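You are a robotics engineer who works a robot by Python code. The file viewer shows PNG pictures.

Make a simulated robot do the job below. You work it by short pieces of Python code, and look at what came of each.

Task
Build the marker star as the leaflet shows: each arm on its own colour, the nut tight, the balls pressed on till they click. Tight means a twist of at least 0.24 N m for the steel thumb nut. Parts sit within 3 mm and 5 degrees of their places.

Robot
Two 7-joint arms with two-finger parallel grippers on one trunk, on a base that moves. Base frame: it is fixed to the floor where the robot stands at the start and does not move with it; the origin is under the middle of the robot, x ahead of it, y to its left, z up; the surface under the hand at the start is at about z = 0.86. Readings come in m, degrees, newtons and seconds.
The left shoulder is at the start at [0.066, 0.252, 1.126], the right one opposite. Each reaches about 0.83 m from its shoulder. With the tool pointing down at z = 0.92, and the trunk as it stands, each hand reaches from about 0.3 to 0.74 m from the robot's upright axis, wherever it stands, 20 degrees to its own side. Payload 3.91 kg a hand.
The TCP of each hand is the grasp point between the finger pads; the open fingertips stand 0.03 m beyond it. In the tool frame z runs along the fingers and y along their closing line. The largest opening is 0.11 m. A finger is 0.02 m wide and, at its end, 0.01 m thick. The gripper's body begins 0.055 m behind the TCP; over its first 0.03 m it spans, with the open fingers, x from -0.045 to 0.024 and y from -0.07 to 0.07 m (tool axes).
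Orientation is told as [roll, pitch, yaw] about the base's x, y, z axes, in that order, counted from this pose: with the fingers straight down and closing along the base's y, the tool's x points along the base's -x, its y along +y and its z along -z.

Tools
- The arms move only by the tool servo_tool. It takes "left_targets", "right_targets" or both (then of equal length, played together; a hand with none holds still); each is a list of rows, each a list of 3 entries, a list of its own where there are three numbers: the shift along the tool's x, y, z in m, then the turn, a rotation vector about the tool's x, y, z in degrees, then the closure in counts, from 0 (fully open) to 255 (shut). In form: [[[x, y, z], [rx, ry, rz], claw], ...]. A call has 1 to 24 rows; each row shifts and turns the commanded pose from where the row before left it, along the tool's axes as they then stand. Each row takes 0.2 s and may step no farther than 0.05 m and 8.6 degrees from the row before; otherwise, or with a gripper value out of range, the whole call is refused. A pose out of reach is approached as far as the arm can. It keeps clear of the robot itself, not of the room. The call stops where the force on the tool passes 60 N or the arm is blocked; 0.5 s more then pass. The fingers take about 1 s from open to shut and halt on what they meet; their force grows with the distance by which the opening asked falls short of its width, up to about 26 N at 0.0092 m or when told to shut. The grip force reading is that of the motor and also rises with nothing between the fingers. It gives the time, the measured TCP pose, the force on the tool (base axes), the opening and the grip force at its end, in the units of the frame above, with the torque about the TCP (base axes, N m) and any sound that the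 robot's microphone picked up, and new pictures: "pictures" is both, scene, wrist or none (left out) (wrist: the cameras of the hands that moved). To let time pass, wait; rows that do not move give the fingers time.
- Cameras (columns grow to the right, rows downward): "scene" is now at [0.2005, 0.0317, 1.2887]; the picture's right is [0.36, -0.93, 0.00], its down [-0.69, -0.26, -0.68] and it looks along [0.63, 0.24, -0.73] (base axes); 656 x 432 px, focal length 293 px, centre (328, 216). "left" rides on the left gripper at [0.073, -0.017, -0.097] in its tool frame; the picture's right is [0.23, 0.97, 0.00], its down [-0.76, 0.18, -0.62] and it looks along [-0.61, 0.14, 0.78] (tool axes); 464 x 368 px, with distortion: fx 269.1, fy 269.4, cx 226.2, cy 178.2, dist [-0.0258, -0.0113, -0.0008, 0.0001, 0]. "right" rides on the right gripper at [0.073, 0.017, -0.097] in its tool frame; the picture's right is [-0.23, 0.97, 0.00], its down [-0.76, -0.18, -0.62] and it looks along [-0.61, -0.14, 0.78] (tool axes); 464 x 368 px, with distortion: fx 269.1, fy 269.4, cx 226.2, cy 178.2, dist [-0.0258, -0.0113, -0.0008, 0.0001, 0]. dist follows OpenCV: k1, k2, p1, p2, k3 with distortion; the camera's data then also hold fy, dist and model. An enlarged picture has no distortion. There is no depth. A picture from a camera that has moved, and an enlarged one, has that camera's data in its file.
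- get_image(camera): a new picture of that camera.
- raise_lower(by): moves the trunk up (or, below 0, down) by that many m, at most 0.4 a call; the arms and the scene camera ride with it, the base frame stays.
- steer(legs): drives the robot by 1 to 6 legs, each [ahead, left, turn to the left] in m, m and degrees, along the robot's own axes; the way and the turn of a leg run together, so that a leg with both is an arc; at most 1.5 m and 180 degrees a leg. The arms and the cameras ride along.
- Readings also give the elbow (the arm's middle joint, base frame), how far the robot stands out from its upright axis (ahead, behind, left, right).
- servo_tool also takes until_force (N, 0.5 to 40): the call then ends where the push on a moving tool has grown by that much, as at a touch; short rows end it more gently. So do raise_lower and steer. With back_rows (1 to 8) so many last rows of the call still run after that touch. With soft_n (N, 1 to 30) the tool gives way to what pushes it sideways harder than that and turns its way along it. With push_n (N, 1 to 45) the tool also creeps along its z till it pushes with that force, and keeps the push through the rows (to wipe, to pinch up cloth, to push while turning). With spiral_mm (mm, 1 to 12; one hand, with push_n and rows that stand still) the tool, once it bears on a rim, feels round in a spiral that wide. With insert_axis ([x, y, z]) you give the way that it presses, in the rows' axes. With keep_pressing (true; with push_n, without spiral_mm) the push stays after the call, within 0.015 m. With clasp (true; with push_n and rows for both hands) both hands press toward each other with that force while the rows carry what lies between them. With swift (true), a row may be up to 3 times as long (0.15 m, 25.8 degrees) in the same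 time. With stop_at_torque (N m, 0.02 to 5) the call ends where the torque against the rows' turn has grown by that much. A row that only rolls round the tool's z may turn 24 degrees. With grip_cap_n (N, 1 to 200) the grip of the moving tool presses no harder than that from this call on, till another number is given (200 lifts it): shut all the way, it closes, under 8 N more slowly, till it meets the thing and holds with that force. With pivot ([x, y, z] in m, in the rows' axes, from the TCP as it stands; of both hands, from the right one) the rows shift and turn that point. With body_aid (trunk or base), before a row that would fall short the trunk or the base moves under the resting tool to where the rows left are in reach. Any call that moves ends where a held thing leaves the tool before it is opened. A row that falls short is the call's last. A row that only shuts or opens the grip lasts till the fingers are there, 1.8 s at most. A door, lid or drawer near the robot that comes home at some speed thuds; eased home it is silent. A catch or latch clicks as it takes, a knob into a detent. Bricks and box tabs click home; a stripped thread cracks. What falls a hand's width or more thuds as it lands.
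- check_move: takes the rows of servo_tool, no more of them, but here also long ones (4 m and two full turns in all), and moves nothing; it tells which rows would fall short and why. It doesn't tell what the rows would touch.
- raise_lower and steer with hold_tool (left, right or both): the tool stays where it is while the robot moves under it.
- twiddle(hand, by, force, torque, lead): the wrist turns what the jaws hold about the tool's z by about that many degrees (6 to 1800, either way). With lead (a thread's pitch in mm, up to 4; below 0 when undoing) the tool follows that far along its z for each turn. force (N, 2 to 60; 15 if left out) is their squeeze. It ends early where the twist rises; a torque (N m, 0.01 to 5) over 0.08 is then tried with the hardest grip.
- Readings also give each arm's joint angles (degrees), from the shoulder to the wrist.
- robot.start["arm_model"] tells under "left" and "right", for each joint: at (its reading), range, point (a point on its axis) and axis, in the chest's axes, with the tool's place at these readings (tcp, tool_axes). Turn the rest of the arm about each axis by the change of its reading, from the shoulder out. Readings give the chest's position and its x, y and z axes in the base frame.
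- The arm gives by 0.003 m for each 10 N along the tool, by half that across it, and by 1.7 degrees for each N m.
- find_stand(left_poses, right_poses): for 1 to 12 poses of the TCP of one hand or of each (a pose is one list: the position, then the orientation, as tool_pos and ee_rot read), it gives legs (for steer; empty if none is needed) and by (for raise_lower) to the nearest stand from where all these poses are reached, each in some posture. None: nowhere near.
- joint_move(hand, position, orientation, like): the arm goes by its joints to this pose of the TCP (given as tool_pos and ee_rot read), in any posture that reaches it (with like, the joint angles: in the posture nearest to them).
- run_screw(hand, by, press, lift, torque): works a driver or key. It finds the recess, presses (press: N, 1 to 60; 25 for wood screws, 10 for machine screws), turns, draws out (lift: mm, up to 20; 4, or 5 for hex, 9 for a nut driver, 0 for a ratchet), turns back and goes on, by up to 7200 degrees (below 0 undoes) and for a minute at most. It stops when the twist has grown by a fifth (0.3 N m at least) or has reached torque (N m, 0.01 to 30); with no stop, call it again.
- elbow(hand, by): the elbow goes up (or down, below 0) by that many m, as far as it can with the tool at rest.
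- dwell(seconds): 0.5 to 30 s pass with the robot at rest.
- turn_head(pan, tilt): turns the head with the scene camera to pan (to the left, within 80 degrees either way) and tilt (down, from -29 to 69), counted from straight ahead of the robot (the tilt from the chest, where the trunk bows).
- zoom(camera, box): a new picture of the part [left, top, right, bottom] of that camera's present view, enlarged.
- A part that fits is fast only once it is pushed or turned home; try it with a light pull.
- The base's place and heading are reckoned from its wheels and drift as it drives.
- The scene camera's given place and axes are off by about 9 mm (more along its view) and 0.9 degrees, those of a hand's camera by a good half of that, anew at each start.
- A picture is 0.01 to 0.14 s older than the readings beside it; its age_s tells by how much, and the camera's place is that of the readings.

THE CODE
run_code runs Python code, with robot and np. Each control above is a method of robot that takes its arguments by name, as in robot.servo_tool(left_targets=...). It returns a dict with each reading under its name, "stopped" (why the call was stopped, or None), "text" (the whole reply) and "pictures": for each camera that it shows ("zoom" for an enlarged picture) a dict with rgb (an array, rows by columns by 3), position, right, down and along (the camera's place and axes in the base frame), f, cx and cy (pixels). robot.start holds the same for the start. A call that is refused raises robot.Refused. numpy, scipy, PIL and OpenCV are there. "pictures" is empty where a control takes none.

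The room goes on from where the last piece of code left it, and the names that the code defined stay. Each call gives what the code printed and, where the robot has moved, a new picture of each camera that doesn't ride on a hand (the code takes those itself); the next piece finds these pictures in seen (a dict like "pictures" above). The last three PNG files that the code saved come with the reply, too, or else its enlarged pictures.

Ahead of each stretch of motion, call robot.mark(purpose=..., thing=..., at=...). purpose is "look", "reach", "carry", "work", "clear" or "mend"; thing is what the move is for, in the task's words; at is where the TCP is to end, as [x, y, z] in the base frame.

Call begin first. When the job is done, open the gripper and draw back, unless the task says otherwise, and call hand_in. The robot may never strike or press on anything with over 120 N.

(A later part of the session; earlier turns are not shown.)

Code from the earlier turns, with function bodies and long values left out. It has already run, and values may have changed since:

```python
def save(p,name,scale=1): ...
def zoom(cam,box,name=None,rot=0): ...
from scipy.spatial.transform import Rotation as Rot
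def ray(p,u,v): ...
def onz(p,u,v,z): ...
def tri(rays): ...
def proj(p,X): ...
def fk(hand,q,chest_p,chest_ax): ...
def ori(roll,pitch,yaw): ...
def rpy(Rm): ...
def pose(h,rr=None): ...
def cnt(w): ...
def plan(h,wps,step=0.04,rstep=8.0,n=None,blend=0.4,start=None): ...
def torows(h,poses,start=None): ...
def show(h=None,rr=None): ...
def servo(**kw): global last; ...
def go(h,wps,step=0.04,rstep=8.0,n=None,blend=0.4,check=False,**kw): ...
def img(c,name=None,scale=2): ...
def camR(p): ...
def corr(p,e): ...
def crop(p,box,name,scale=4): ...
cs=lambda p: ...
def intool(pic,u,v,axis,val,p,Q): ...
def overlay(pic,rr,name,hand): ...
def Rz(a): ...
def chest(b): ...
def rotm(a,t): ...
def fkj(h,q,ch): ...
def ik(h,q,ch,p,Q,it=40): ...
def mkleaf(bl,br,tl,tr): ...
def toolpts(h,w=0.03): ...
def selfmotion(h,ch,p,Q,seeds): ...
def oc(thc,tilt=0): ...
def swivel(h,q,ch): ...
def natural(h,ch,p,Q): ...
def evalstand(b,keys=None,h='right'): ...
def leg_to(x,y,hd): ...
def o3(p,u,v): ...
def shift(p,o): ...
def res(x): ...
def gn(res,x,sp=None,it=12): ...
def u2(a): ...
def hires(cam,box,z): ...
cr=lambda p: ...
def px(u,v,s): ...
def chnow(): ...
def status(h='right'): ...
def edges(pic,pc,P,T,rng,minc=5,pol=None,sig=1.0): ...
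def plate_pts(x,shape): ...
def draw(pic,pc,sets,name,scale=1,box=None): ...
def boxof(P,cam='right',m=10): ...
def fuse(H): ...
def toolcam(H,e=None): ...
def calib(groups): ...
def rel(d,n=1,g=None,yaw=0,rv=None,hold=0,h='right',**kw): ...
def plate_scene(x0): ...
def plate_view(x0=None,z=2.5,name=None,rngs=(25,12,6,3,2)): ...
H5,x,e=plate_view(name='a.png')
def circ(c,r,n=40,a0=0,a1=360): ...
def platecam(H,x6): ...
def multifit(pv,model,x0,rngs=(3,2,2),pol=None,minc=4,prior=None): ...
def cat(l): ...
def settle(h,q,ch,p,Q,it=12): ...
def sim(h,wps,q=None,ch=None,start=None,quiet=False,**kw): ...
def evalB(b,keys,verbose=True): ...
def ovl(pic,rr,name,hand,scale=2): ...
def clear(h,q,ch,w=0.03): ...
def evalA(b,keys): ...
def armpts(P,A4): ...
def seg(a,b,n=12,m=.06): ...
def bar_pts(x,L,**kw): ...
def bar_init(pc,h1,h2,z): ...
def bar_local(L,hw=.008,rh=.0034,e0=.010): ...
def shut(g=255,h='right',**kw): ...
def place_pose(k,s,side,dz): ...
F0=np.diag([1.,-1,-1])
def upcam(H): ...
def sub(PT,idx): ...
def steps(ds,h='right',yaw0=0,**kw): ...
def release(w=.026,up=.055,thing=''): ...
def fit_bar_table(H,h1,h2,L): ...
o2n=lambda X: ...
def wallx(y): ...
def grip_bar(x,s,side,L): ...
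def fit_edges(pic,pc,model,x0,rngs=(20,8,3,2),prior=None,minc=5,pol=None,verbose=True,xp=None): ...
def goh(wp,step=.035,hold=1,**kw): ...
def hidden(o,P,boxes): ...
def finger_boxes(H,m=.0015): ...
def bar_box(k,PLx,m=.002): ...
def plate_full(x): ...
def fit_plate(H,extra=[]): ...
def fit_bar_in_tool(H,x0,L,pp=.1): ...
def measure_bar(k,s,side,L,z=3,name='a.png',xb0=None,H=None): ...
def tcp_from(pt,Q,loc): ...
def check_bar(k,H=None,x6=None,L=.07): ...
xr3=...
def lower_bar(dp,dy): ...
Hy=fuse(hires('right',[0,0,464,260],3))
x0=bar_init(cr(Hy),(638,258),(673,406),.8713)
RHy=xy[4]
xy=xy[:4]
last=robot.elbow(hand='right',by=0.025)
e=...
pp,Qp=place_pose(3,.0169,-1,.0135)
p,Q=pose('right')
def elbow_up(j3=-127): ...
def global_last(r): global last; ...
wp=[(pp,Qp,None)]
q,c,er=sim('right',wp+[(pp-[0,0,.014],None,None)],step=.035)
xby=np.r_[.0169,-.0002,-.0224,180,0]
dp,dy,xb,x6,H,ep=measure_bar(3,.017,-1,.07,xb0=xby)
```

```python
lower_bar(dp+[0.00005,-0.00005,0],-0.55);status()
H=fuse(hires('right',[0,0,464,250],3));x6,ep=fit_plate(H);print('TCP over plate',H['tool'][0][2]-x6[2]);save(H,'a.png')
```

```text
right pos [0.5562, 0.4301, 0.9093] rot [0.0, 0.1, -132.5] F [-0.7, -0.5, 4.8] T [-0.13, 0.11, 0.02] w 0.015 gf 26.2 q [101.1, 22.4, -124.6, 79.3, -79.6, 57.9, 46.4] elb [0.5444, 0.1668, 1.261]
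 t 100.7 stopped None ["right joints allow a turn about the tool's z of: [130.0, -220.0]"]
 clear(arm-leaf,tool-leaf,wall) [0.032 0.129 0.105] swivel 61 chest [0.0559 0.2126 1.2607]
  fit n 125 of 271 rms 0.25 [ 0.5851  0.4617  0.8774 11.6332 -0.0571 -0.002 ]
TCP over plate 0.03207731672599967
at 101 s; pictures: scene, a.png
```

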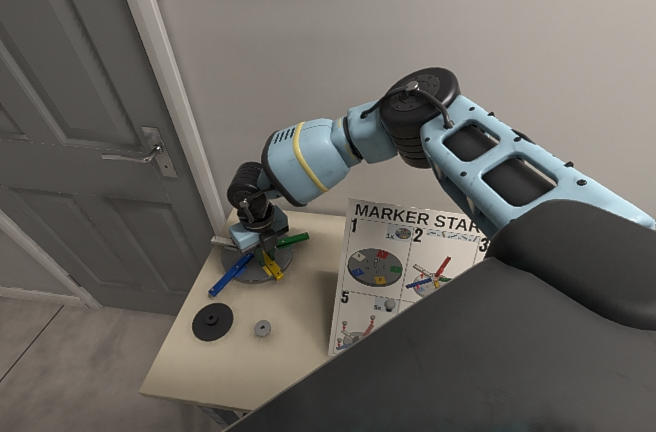

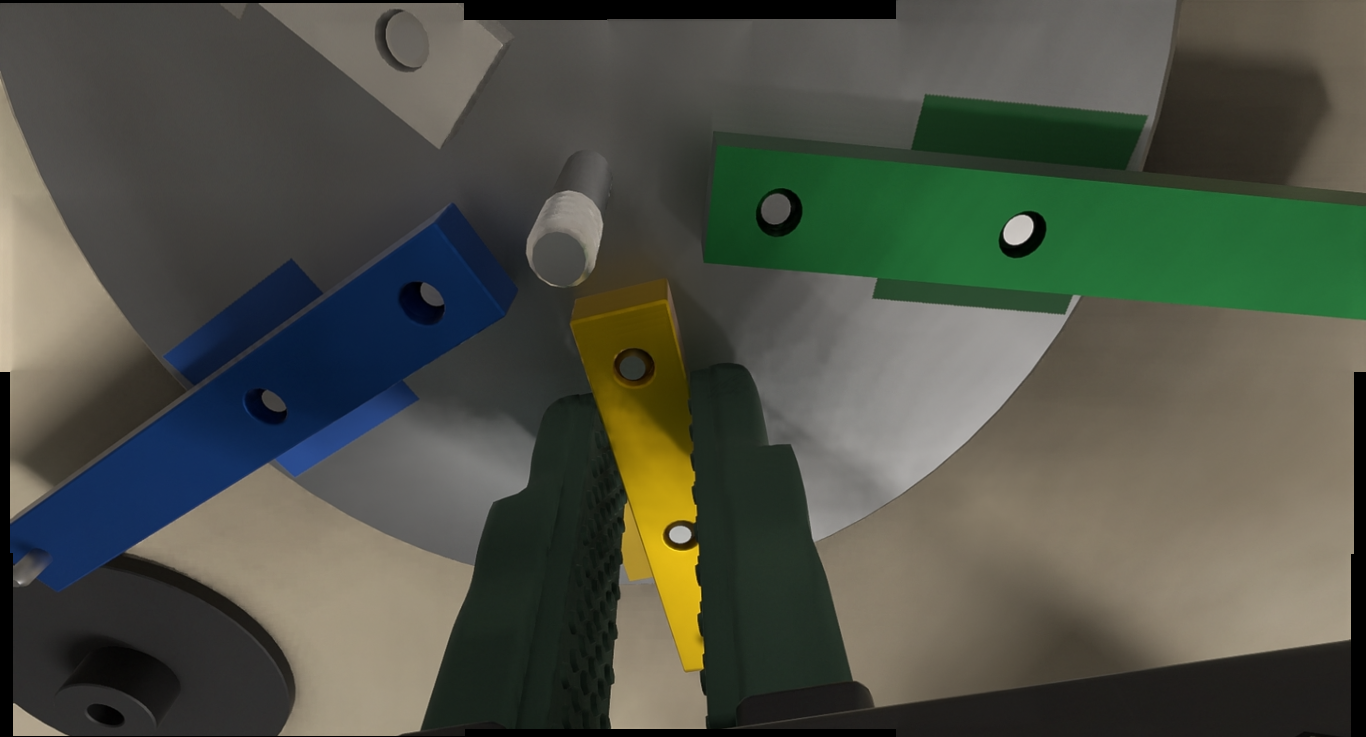

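```python
Hyel,x6yel=H,x6
release(thing="the yellow arm",up=.06);status();placed=[1,2,3,4]
Hq=fuse(hires('right',[0,0,464,260],3));x6q,_=fit_plate(Hq)
gr=xr3[:3]+.02*u2(xr3[3]);gr[2]=.8933
robot.mark(purpose="reach",thing="the red arm",at=gr.round(4).tolist())
wp=[([0.645,0.36,0.99],oc(80),cnt(.034)),([0.685,0.18,0.985],oc(90),None),(gr+[0,0,.04],oc(90),None)]
q,c,er=sim('right',wp+[(gr,None,None)]);assert c.min()>.012 and er<.001
goh(wp,step=.04,hold=0)
Hr=fuse(hires('right',[0,0,464,260],3))
xr4,e=fit_edges(Hr,cr(Hr),lambda x:sub(bar_pts(x,.07),np.r_[0:56]),xr3,rngs=(14,8,4,2),prior=np.array([.003,.003,.0003,1]),minc=2)
draw(Hr,cr(Hr),[(bar_pts(xr4,.1)[0],(0,255,0))],'a.png')
```

```text
right pos [0.5558, 0.4293, 0.9671] rot [-0.1, 0.2, -132.5] F [0.4, -0.3, -0.9] T [0.01, -0.02, -0.06] w 0.026 gf 0.0 q [107.1, 24.9, -122.4, 84.0, -77.6, 62.7, 47.1] elb [0.5523, 0.1504, 1.2923]
 t 102.6 stopped None ["right joints allow a turn about the tool's z of: [130.0, -220.0]"]
 clear(arm-leaf,tool-leaf,wall) [0.065 0.121 0.105] swivel 62 chest [0.0563 0.2129 1.2606]
  fit n 156 of 292 rms 0.23 [ 0.5865  0.4614  0.8774 11.6413 -0.0501  0.0753]
 sim rows 13 min clear [0.065 0.078 0.018] at [ 0  7 12] end q [ 100.   65. -125.   88.  -87.   57.  -27.] sw 64 err 0.0
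right pos [0.6953, 0.1369, 0.9341] rot [-0.3, -0.2, -90.2] F [-0.5, -0.5, -0.3] T [-0.01, 0.04, 0.04] w 0.0339 gf 0.1 q [105.2, 68.3, -122.9, 91.8, -87.8, 64.0, -26.7] elb [0.5428, -0.0953, 1.2582]
 t 105.5 stopped None ["right joints allow a turn about the tool's z of: [200.0, -140.0]"]
 clear(arm-leaf,tool-leaf,wall) [0.079 0.096 0.018] swivel 69 chest [0.0564 0.2128 1.2605]
  fit n 56 of 56 rms 0.2 [  0.696    0.1592   0.8711 -90.0019]
at 105 s; pictures: scene, a.png
```

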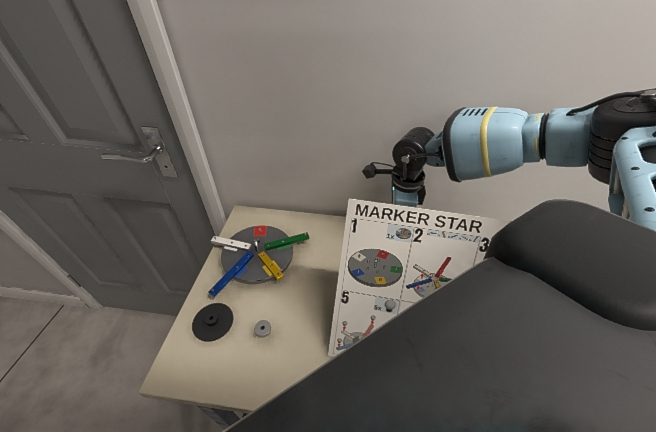

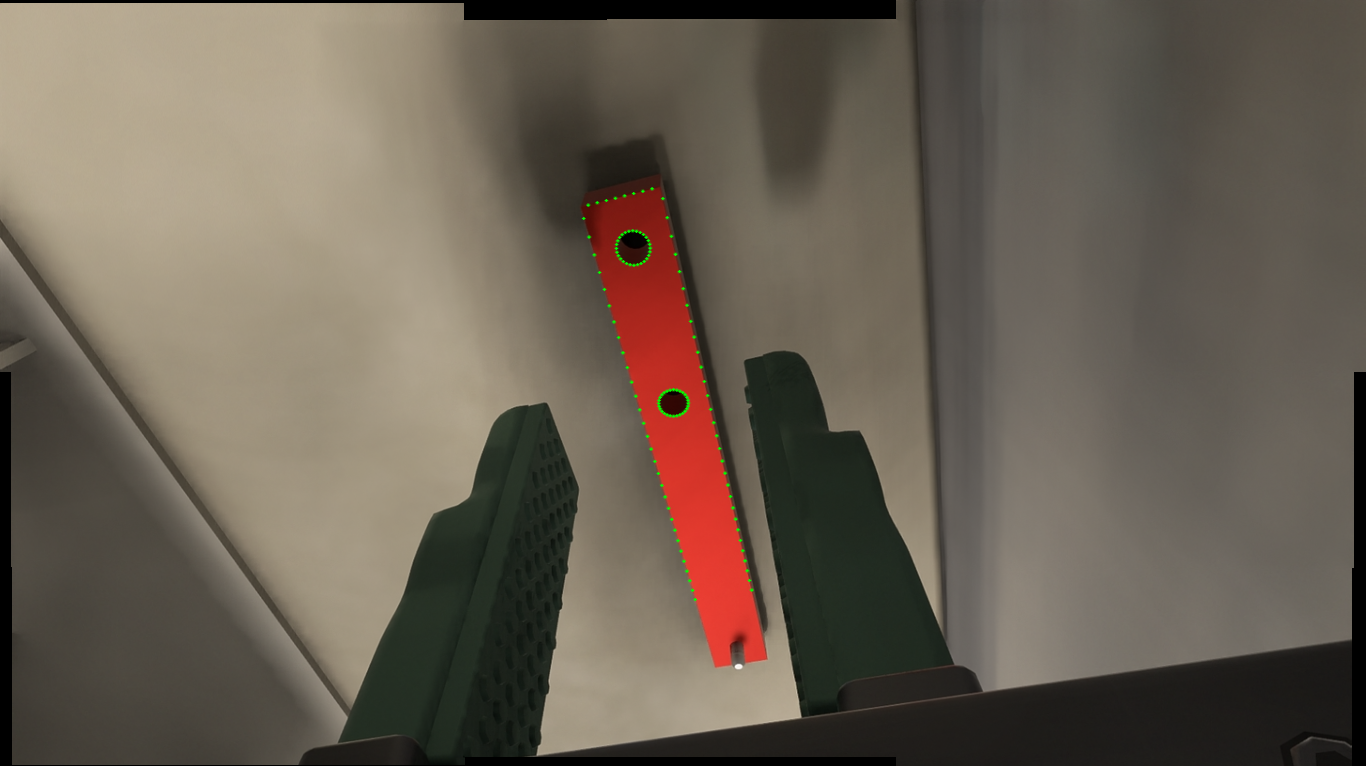

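```python
xb=grip_bar(xr4,.024,-1,.07)
assert abs(xb[1])<.003 and abs(xb[2]+.022)<.002
shut()
H=fuse(hires('right',[120,0,330,220],4));xbr,eb=fit_bar_in_tool(H,np.r_[xb[0],-.0002,xb[2],180,0],.07)
pp,Qp=place_pose(0,xbr[0],-1,.0135)
robot.mark(purpose="carry",thing="the red arm",at=(pp-[0,0,.0135]).round(4).tolist())
p,Q=pose('right')
wp=[(p+[-0.008,0.008,.08],oc(92),None),([0.64,0.33,0.995],oc(140),None),([pp[0],pp[1],.985],oc(188),None),(pp,Qp,None)]
q,c,er=sim('right',wp+[(pp-[0,0,.014],None,None)],step=.035)
tipc=min(wallx((a+b@[-.103,0,.03])[1])-(a+b@[-.103,0,.03])[0] for a,b,g in plan('right',wp,step=.035));print('tip to wall',tipc)
assert c.min()>0.012 and er<.001 and tipc>.015
goh(wp)
dp,dy,xb,x6,H,ep=measure_bar(0,.024,-1,.07,xb0=xbr)
```

```text
sim rows 4 min clear [0.067 0.091 0.018] at [3 3 2] end q [ 100.   66. -124.   88.  -88.   58.  -28.] sw 64 err 0.0001
right pos [0.6965, 0.136, 0.8931] rot [0.3, -0.1, -90.2] F [0.5, 0.1, -0.8] T [0.0, -0.03, 0.01] w 0.0289 gf 0.1 q [99.6, 65.9, -123.4, 88.6, -88.7, 58.1, -26.7] elb [0.5494, -0.0811, 1.2466]
 t 106.6 stopped None ["right joints allow a turn about the tool's z of: [200.0, -140.0]"]
 clear(arm-leaf,tool-leaf,wall) [0.067 0.09  0.018] swivel 65 chest [0.0565 0.213  1.2605]
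  bar in tool [  0.0234   0.0007  -0.0221 180.2407   0.1022] n 94 of 94 rms 0.25
right pos [0.6966, 0.136, 0.8931] rot [0.2, -0.1, -89.7] F [0.6, -0.7, 0.1] T [-0.01, -0.01, -0.01] w 0.0153 gf 26.0 q [99.6, 65.9, -123.3, 88.6, -88.8, 58.1, -27.2] elb [0.5494, -0.0811, 1.2466]
 t 107.2 stopped None ["right joints allow a turn about the tool's z of: [200.0, -140.0]"]
  bar in tool [  0.0233  -0.0004  -0.022  179.7388   0.0827] n 94 of 94 rms 0.32
 sim rows 18 min clear [0.019 0.078 0.019] at [17  7  0] end q [  90.   14. -110.   46.  -80.   69. -120.] sw 72 err 0.0
tip to wall 0.022489140598671797
right pos [0.637, 0.4734, 0.9228] rot [-0.1, 0.1, 11.5] F [0.4, -0.8, 0.1] T [-0.02, 0.03, -0.02] w 0.0152 gf 25.7 q [91.3, 15.3, -108.2, 47.5, -81.1, 71.1, -118.7] elb [0.5231, 0.2039, 1.2106]
 t 111.2 stopped None ["right joints allow a turn about the tool's z of: [300.0, -50.0]"]
 clear(arm-leaf,tool-leaf,wall) [0.025 0.195 0.069] swivel 74 chest [0.0566 0.2131 1.2604]
  bar in tool [  0.0232  -0.0003  -0.0221 179.8071   0.0174] n 94 of 94 rms 0.28
  fit n 114 of 234 rms 0.3 [ 0.5847  0.4614  0.8777 11.6835 -0.0263  0.0407]
  pin-hole mm [-2.25 -1.5  -5.73] [-2.31 -1.22 -5.68] dp [-2.29 -1.32 -5.7 ] dyaw 0.46
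at 111 s; pictures: scene, b.png, a.png
```

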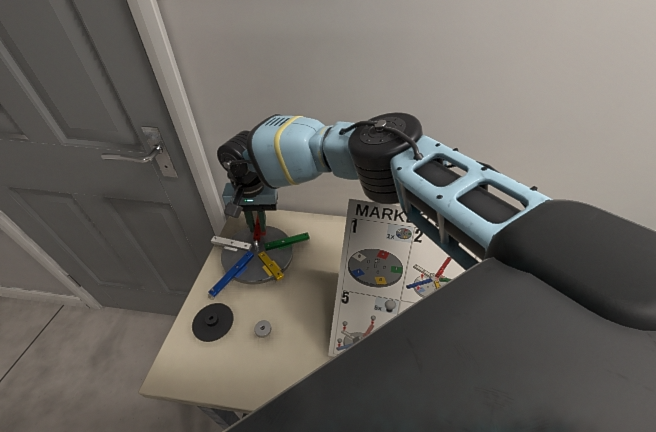

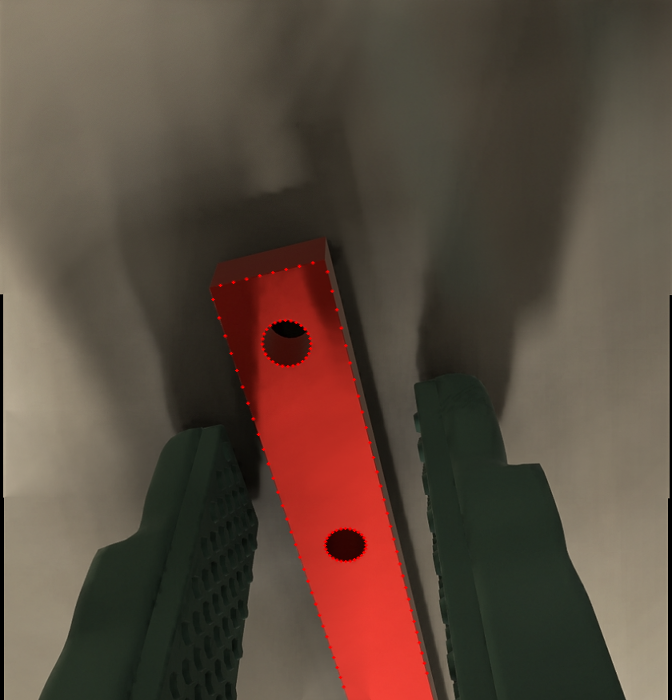

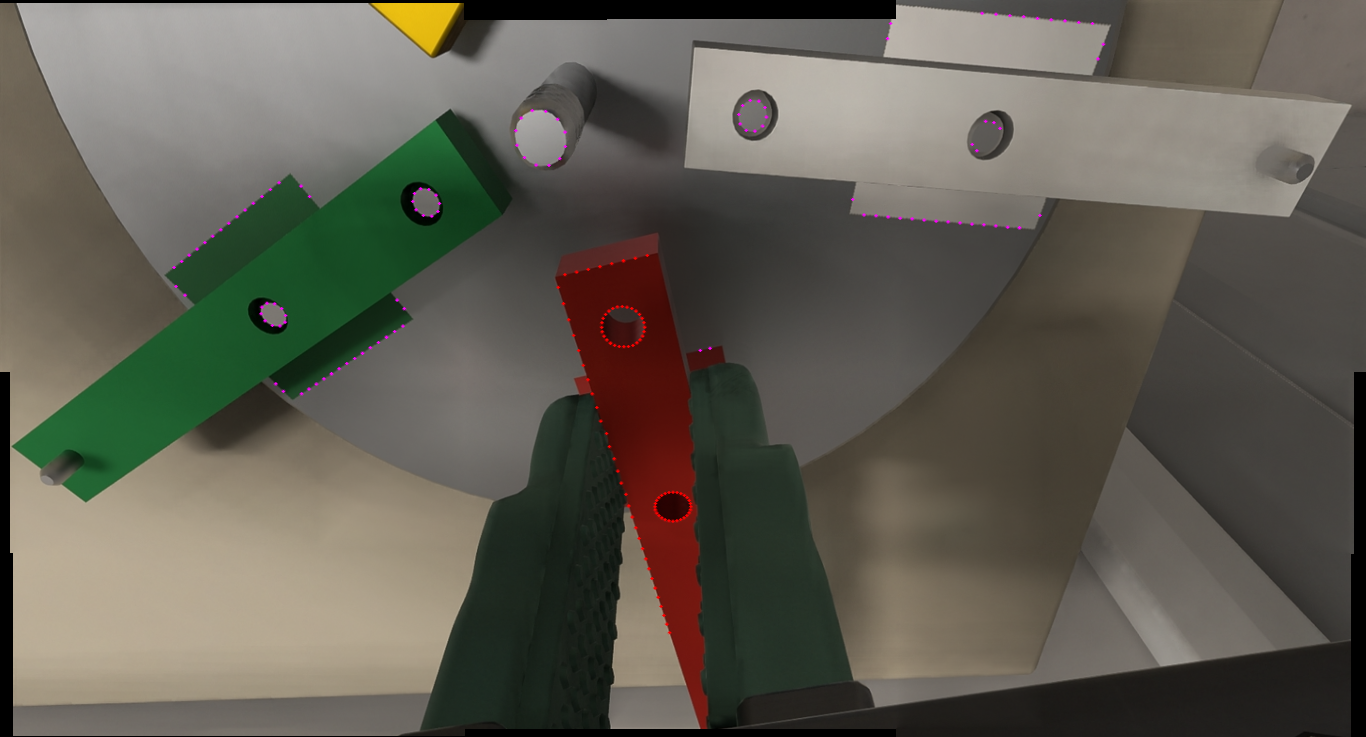

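```python
elbow_up()
dp,dy,xb,x6,H,ep=measure_bar(0,.024,-1,.07,xb0=xbr,name=None)
assert np.linalg.norm(dp[:2])<.0045 and dp[2]<-.003
tot=-dp[2]+.008+.002;n=int(np.ceil((tot-.002)/.0025))
steps([([dp[0],dp[1],-.001],None),([0,0,-.001],None)]+[([0,0,-(tot-.002)/n],None)]*n,yaw0=dy*.8,until_force=6);status()
H=fuse(hires('right',[0,0,464,250],3));x6,ep=fit_plate(H);print('TCP over plate',H['tool'][0][2]-x6[2]);save(H,'a.png')
p,Q=H['tool'];print('hole1 in plate',Rz(-x6[3])@(p+Q@F0@xbr[:3]-x6[:3]))
```

```text
elbow by 0.029
right pos [0.6369, 0.4733, 0.9232] rot [0.0, 0.1, 11.4] F [-0.3, -0.2, -0.5] T [0.01, 0.01, -0.05] w 0.0152 gf 26.2 q [97.8, 12.1, -126.5, 47.6, -63.6, 63.8, -121.0] elb [0.5158, 0.2196, 1.2375]
 t 112.2 stopped None []
 clear(arm-leaf,tool-leaf,wall) [0.054 0.195 0.069] swivel 56 chest [0.0565 0.2132 1.2603]
  bar in tool [  0.0233  -0.0003  -0.022  179.8212   0.0395] n 94 of 94 rms 0.28
  fit n 110 of 234 rms 0.29 [ 0.5845  0.4614  0.8777 11.6817 -0.009   0.0947]
  pin-hole mm [-2.25 -1.48 -6.16] [-2.32 -1.16 -6.13] dp [-2.29 -1.27 -6.15] dyaw 0.52
right pos [0.6351, 0.4718, 0.9096] rot [0.0, 0.1, 11.8] F [-0.2, 0.6, 1.1] T [-0.03, -0.01, 0.02] w 0.0152 gf 26.1 q [95.2, 12.4, -123.2, 46.7, -67.4, 64.1, -121.0] elb [0.5162, 0.2181, 1.2207]
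 t 114.6 stopped stopped in row 8 (right hand): the force on the tool changed by as much as was asked; the commanded pose now lies on the row's line, as far along as the tool got ["right joints allow a turn about the tool's z of: [300.0, -50.0]", "stopped in row 8 (right hand): the force on the tool changed by as much as was asked; the commanded pose now lies on the row's line, as far along as the tool got"]
 clear(arm-leaf,tool-leaf,wall) [0.04  0.195 0.071] swivel 59 chest [0.0565 0.2131 1.2603]
  fit n 123 of 257 rms 0.34 [ 0.5844  0.4613  0.8776 11.63    0.0207  0.0159]
TCP over plate 0.031985908407137664
hole1 in plate [0.0284 0.0003 0.01  ]
at 115 s; pictures: scene, a.png
```

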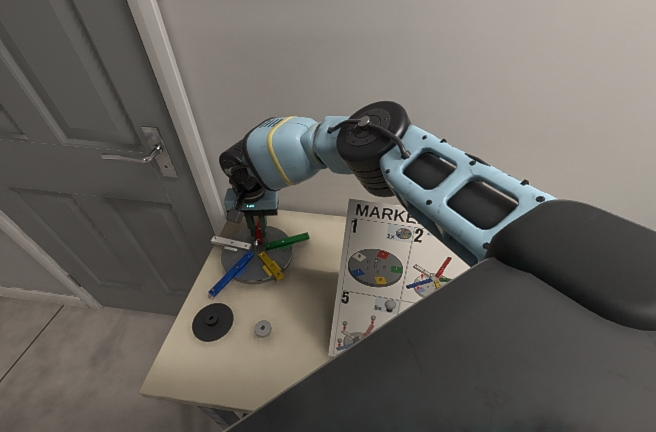

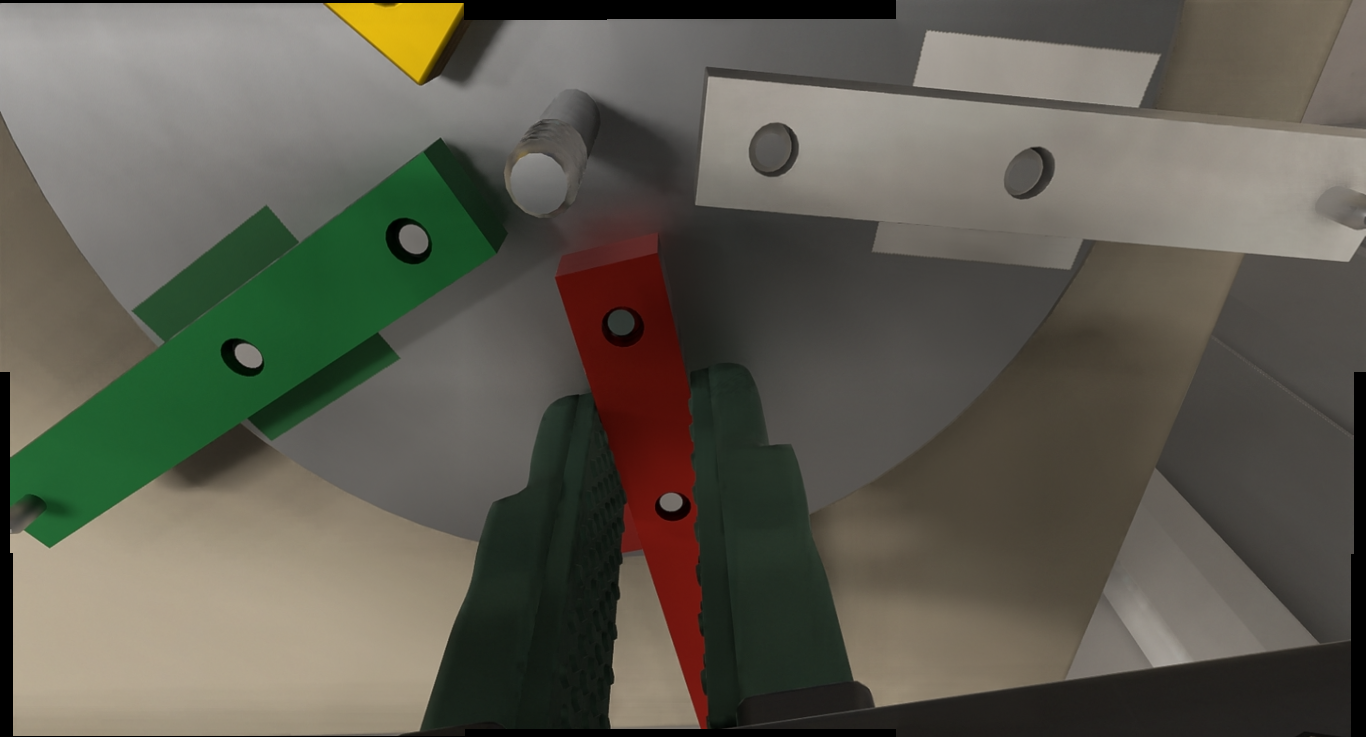

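```python
p,Q=pose('right');robot.mark(purpose="clear",thing="the red arm",at=(p+[0,0,.06]).round(4).tolist())
steps([([0,0,0],cnt(.014)),([0,0,0],cnt(.02)),([0,0,0],cnt(.026)),([0,0,.008],None),([0,0,.026],None),([0,0,.026],None)]);status()
placed=[0,1,2,3,4]
Hr5=fuse(hires('right',[0,0,464,260],4));x6r,_=fit_plate(Hr5);save(Hr5,'a.png',.75)
check_bar(0,Hr5,x6r,L=.12)
Hs=hires('scene',[185,205,320,350],5);save(Hs,'b.png',1.4)
```

```text
right pos [0.6351, 0.4709, 0.97] rot [0.1, -0.1, 11.8] F [-0.4, 0.0, 0.0] T [0.0, 0.0, -0.02] w 0.0254 gf 0.2 q [102.0, 15.6, -122.0, 54.0, -67.5, 67.8, -118.0] elb [0.5261, 0.1985, 1.2642]
 t 116.6 stopped None ["right joints allow a turn about the tool's z of: [290.0, -50.0]"]
 clear(arm-leaf,tool-leaf,wall) [0.08  0.193 0.071] swivel 60 chest [0.0564 0.2129 1.2604]
  fit n 154 of 278 rms 0.32 [ 0.5847  0.4618  0.8781 11.6372  0.042   0.0364]
red score 89 offset mm [0.4  0.12] yaw 0.15 tilt 0.05
at 117 s; pictures: scene, a.png, b.png
```

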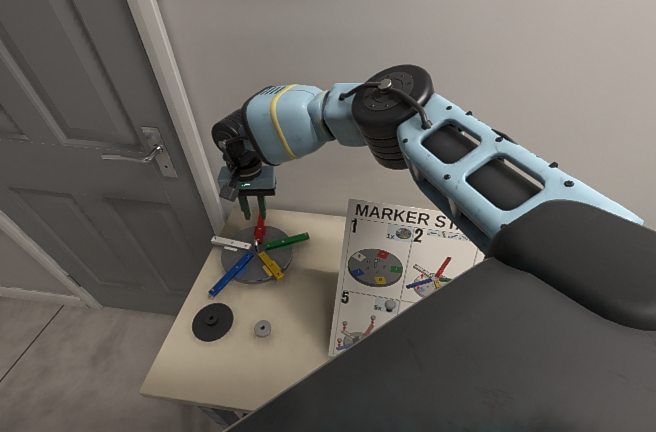

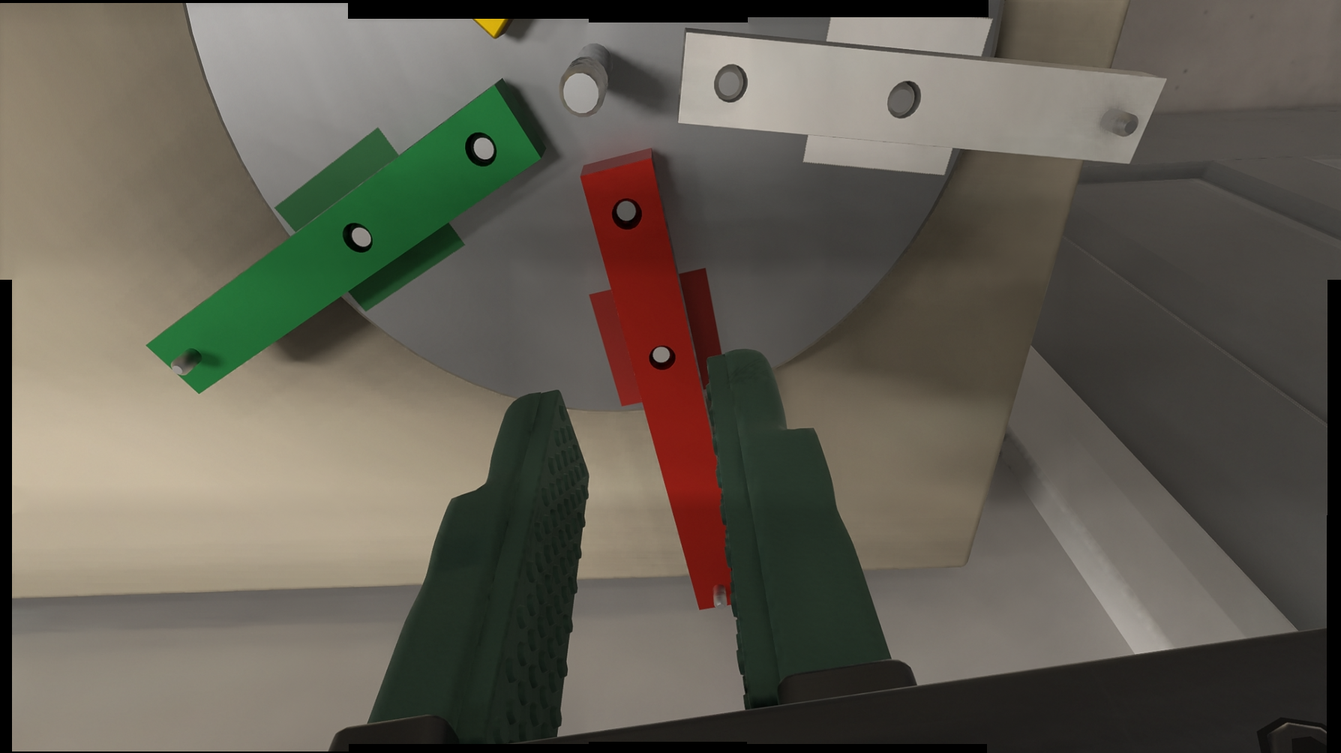

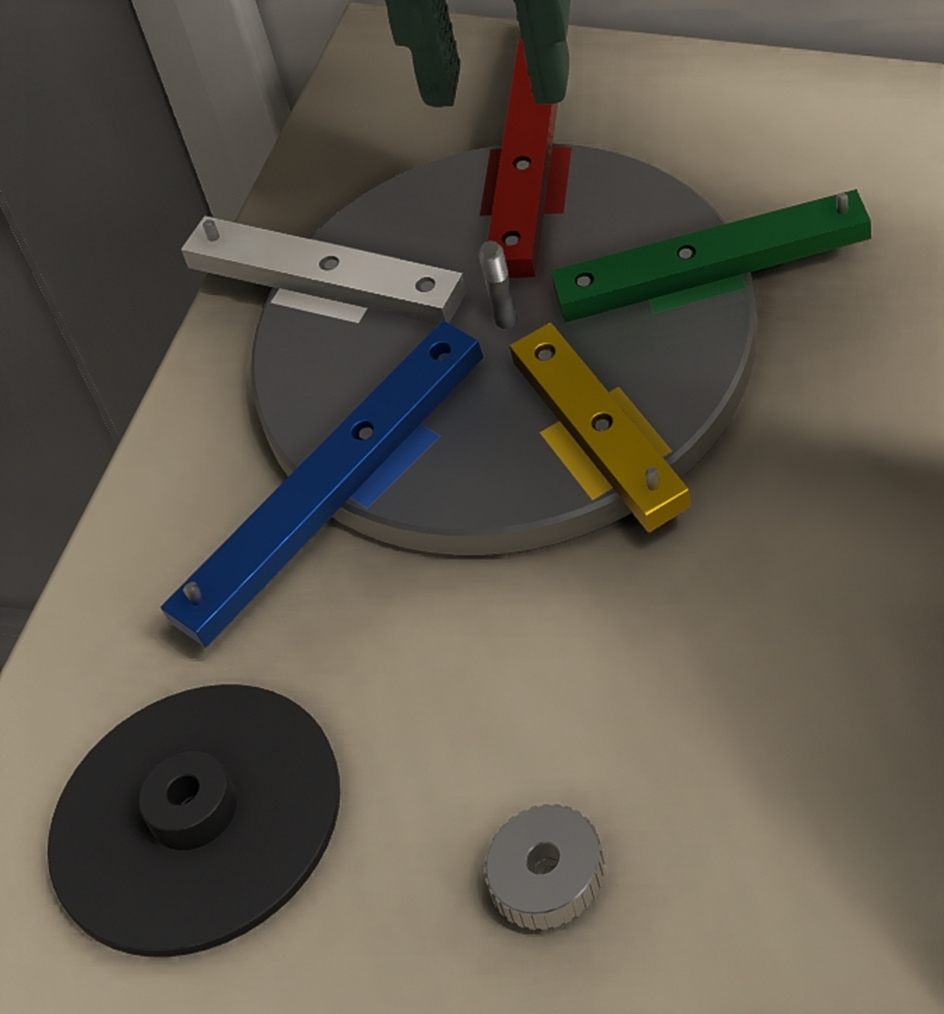

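```python
gc=np.array([0.4063,0.4969,0.898])
robot.mark(purpose="reach",thing="the black cap",at=gc.tolist())
wp=[([0.43,0.493,0.975],oc(160),cnt(.04)),(gc+[0,0,.04],oc(156),None)]
q,c,er=sim('right',wp+[(gc,None,None)]);assert c.min()>.015 and er<.001
goh(wp,step=.04,hold=0)
Hc=fuse(hires('right',[60,0,400,250],4));
def gam(H,g=.5):
    q=dict(H);q['rgb']=(255*(H['rgb']/255.)**g).astype(np.uint8);return q
save(gam(Hc,.6),'a.png')
```

```text
sim rows 9 min clear [0.074 0.171 0.093] at [8 4 0] end q [ 101.    5. -125.   83.  -82.   56.  -40.] sw 60 err 0.0001
right pos [0.4055, 0.4981, 0.9381] rot [0.0, -0.1, -23.8] F [0.5, -0.2, -0.2] T [-0.01, 0.02, -0.02] w 0.0404 gf 0.1 q [108.1, 4.1, -127.1, 86.2, -75.0, 55.2, -41.3] elb [0.4875, 0.2518, 1.298]
 t 118.8 stopped None ["right joints allow a turn about the tool's z of: [220.0, -130.0]"]
 clear(arm-leaf,tool-leaf,wall) [0.114 0.175 0.221] swivel 55 chest [0.0565 0.2131 1.2603]
at 119 s; pictures: scene, a.png
```

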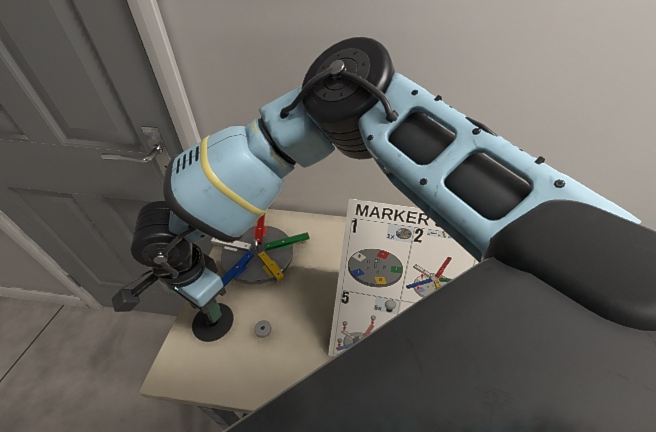

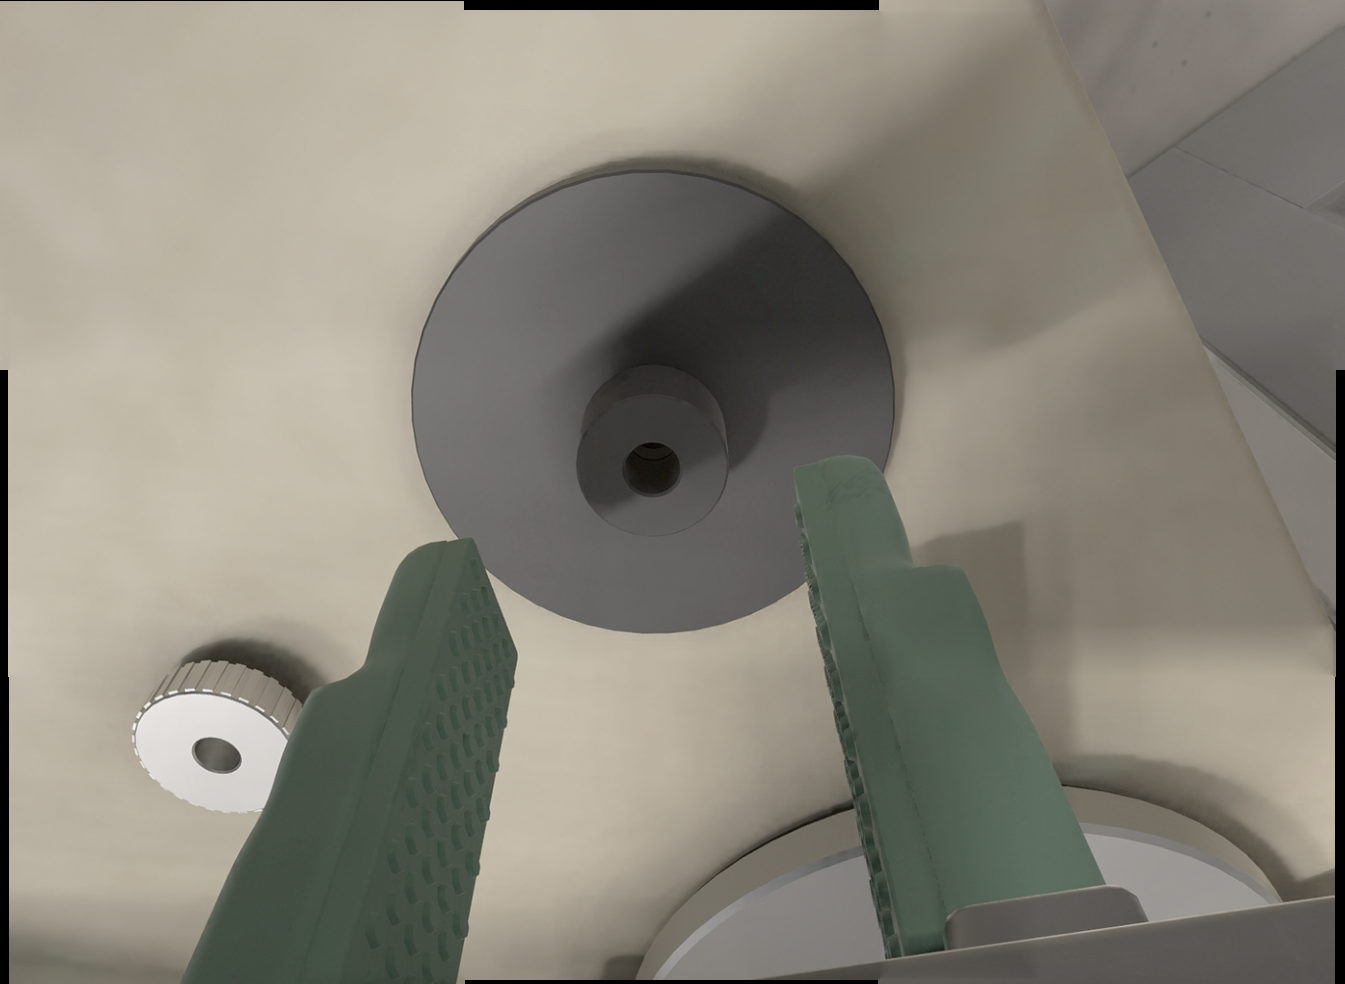

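```python
pc=cr(Hc);G=gam(Hc,.6);ZT=0.8612
c0=onz(pc,652,469,.8792);print(c0)
az=np.degrees(np.arctan2(*(pc['position']-c0)[1::-1]))
def cap_pts(c,d,az):
    c=np.array(c);R,t,h,rb,rh=d
    return cat([circ(c+[0,0,t-.0004],R,50,az+70,az+290),circ(c+[0,0,.0004],R,14,az-35,az+35),circ(c+[0,0,h],rb,40),circ(c+[0,0,h],rh,24),circ(c+[0,0,t],rb+.0003,14,az-55,az+55),circ(c+[0,0,t],R-.0004,20,az-55,az+55)])
xc_,e=fit_edges(G,pc,lambda x:cap_pts([x[0],x[1],ZT],x[2:],az),np.r_[c0[:2],.040,.004,.018,.0117,.0046],rngs=(10,6,3,2),minc=2,prior=np.array([.01,.01,.003,.0005,.002,.002,.001]))
draw(G,pc,[(cap_pts([xc_[0],xc_[1],ZT],xc_[2:],az)[0],(255,0,0))],'a.png',2,box=(390,130,930,660));print((xc_*1000).round(2))
print('nut',tri([ray(pc,217,755),ray(cs(Hs),*px(543,858,1.4)),ray(cr(H5),177.5,497.5)]))
print('cap hole',tri([ray(pc,652,469),ray(cs(Hs),*px(183,789,1.4)),ray(cr(Hyel),105,714.5)]))
```

```text
[0.406  0.4983 0.8792]
  fit n 130 of 162 rms 0.37 [0.4074 0.4972 0.0408 0.0011 0.0148 0.0119 0.0047]
[407.37 497.21  40.85   1.09  14.75  11.93   4.71]
nut (array([0.4048, 0.3924, 0.8756]), [np.float64(0.0007145252687915625), np.float64(0.0005968893754933949), np.float64(0.00043428064098052104)])
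cap hole (array([0.4068, 0.4982, 0.8789]), [np.float64(0.0006805098995915365), np.float64(0.0006685364741574424), np.float64(0.00016235780927814007)])
at 119 s; pictures: a.png
```

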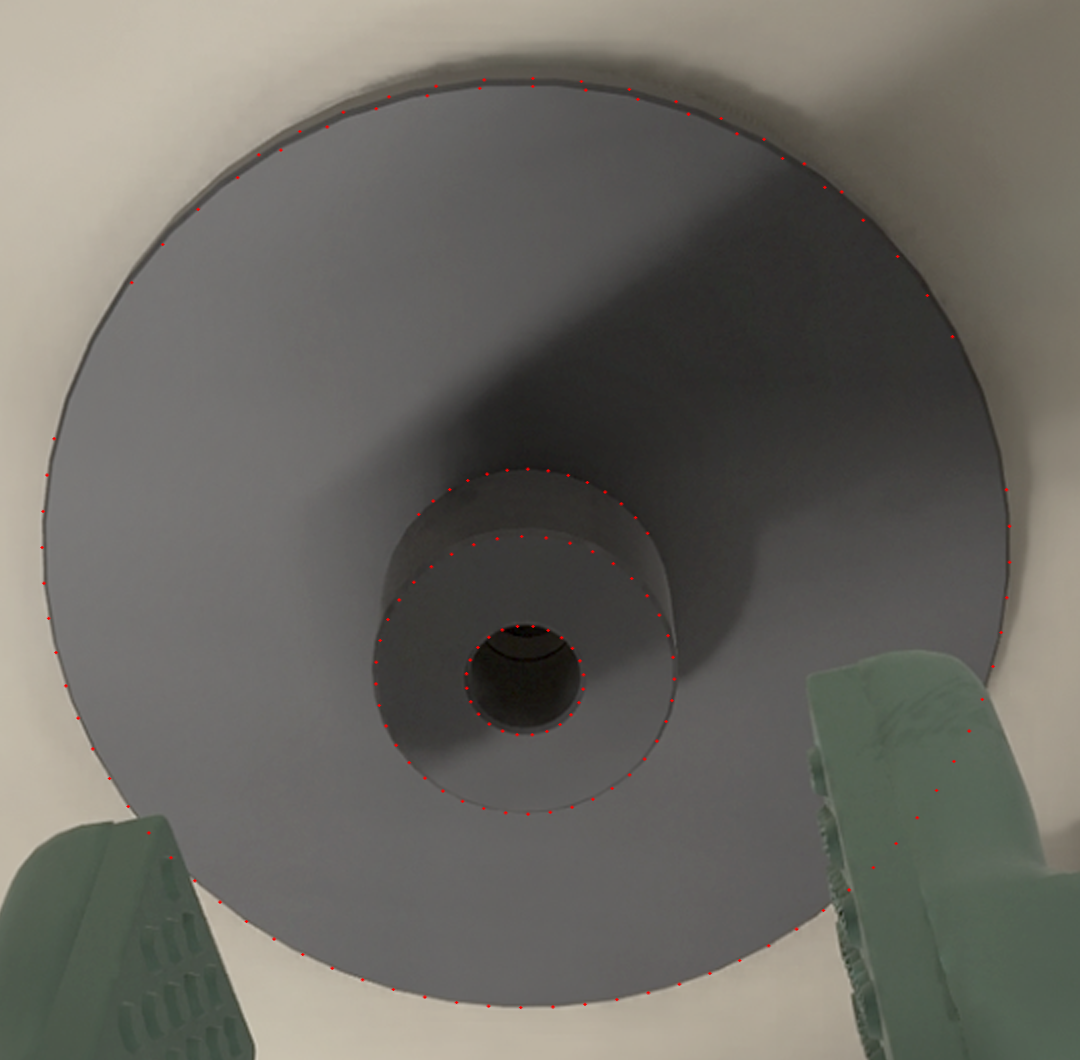

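```python
def cap_pts(x,az):
    P,T=cat([circ([0,0,.0036],.03996,70,az+40,az+320),circ([0,0,.018],.0046,24),circ([0,0,.004],.012,14,az-55,az+55),circ([0,0,.018],.0118,24,az+90,az+270),circ([0,0,.0036],.03996,20,az-40,az+40)])
    if len(x)>3:
        M=Rot.from_rotvec(np.radians([x[3],x[4],0])).as_matrix();P=P@M.T;T=T@M.T
    return P+x[:3],T
xcap,e=fit_edges(G,pc,lambda x:cap_pts(x,az),[.4062,.498,.8612],rngs=(8,4,2,2),minc=2)
g=xcap+[0,0,.036]
goh([(g+[0,0,.018],oc(156),cnt(.036)),(g,None,None)],step=.02,hold=0)
shut()
def cap_in_tool(H,x0=[0,0,-.036,0,0]):
    pc=upcam(H);p,Q=H['tool'];G=gam(H,.6)
    vis=~hidden(cr(H)['position'],cap_pts(np.array(x0),-13)[0]@F0@Q.T+p,finger_boxes(H,0.0005)+[(p,Q,[-.012,-.012,.0185],[.0,.012,.031])]);idx=np.where(vis)[0]
    x,e=fit_edges(G,pc,lambda x:sub(cap_pts(x,-13),idx),x0,rngs=(14,8,4,2,2),minc=2,prior=np.array([.002,.002,.001,.1,.1]))
    return x,e
H=fuse(hires('right',[60,0,400,250],4));xct,e=cap_in_tool(H);draw(gam(H,.6),upcam(H),[(e[0][e[2]],(255,0,0))],'b.png',.8)
PL=np.array([0.5851,0.4615,0.8775,11.65])
ZS=.0379
pp=PL[:3]+[0,0,ZS+.005-xct[2]]-oc(156)@F0@np.r_[xct[:2],0]
robot.mark(purpose="carry",thing="the black cap",at=(pp-[0,0,.033]).round(4).tolist())
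p,Q=pose('right')
wp=[(p+[-.003,0,.08],None,None),([pp[0]-.02,pp[1],.99],None,None),(pp,oc(156),None)]
q,c,er=sim('right',wp+[(pp-[0,0,.034],None,None)],step=.035);assert c.min()>.015 and er<.001
goh(wp)
def cyl_boxes(c,M,r,z0,z1): return [(c,M@Rz(a),[-r*.98,-r*.28,z0],[r*.98,r*.28,z1]) for a in range(0,180,30)]
def measure_cap():
    H=fuse(hires('right',[0,0,464,260],3));p,Q=H['tool'];M=Q@F0
    x,e=cap_in_tool(H,xct);c=p+M@x[:3]
    x6,ep=fit_plate(H,cyl_boxes(c,M,.043,0,.004))
    st=x6[:3]+Rot.from_rotvec(np.radians([x6[4],x6[5],0])).as_matrix()@[0,0,ZS]
    print('  stud top - cap bottom mm',((st-c)*1000).round(2));draw(gam(H,.7),upcam(H),[(e[0][e[2]],(255,0,0)),(ep[0][ep[2]],(255,0,255))],'a.png')
    return st-c,H
d,H=measure_cap()
```

```text
fit n 107 of 152 rms 0.46 [0.4061 0.4982 0.8619]
right pos [0.4064, 0.4964, 0.8984] rot [0.0, 0.1, -24.3] F [-0.3, 0.4, -0.1] T [-0.01, 0.01, 0.01] w 0.0364 gf 0.1 q [102.7, 3.4, -127.7, 82.8, -78.8, 53.8, -40.6] elb [0.4872, 0.2542, 1.2674]
 t 120.1 stopped None ["right joints allow a turn about the tool's z of: [220.0, -130.0]"]
 clear(arm-leaf,tool-leaf,wall) [0.085 0.173 0.22 ] swivel 57 chest [0.0568 0.2129 1.2603]
right pos [0.4077, 0.4989, 0.8967] rot [0.0, 0.1, -24.3] F [1.1, -0.6, -0.5] T [0.02, -0.01, 0.03] w 0.0221 gf 25.4 q [102.6, 3.3, -127.7, 82.6, -78.7, 53.9, -40.7] elb [0.4894, 0.2604, 1.2662]
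 t 120.6 stopped None ["right joints allow a turn about the tool's z of: [220.0, -130.0]"]
  fit n 75 of 116 rms 0.36 [ 0.0006 -0.0002 -0.0361 -0.1311 -0.0366]
 sim rows 11 min clear [0.054 0.152 0.111] at [10  6 10] end q [ 100.   18. -123.   66.  -74.   61.  -71.] sw 61 err 0.0001
right pos [0.5858, 0.4591, 0.9584] rot [0.0, -0.2, -23.8] F [0.7, 0.0, -1.0] T [0.02, -0.04, -0.01] w 0.0221 gf 26.0 q [104.8, 18.6, -124.0, 69.8, -71.6, 63.1, -70.5] elb [0.5335, 0.1843, 1.2785]
 t 123.0 stopped None ["right joints allow a turn about the tool's z of: [250.0, -100.0]"]
 clear(arm-leaf,tool-leaf,wall) [0.076 0.165 0.111] swivel 59 chest [0.0564 0.213  1.2605]
  fit n 68 of 117 rms 0.43 [ 0.0005 -0.0002 -0.0363 -0.0055  0.1698]
  fit n 98 of 134 rms 0.3 [ 0.585   0.4613  0.8779 11.5643 -0.1035  0.0471]
  stud top - cap bottom mm [-0.25  1.77 -6.01]
at 123 s; pictures: scene, b.png, a.png
```

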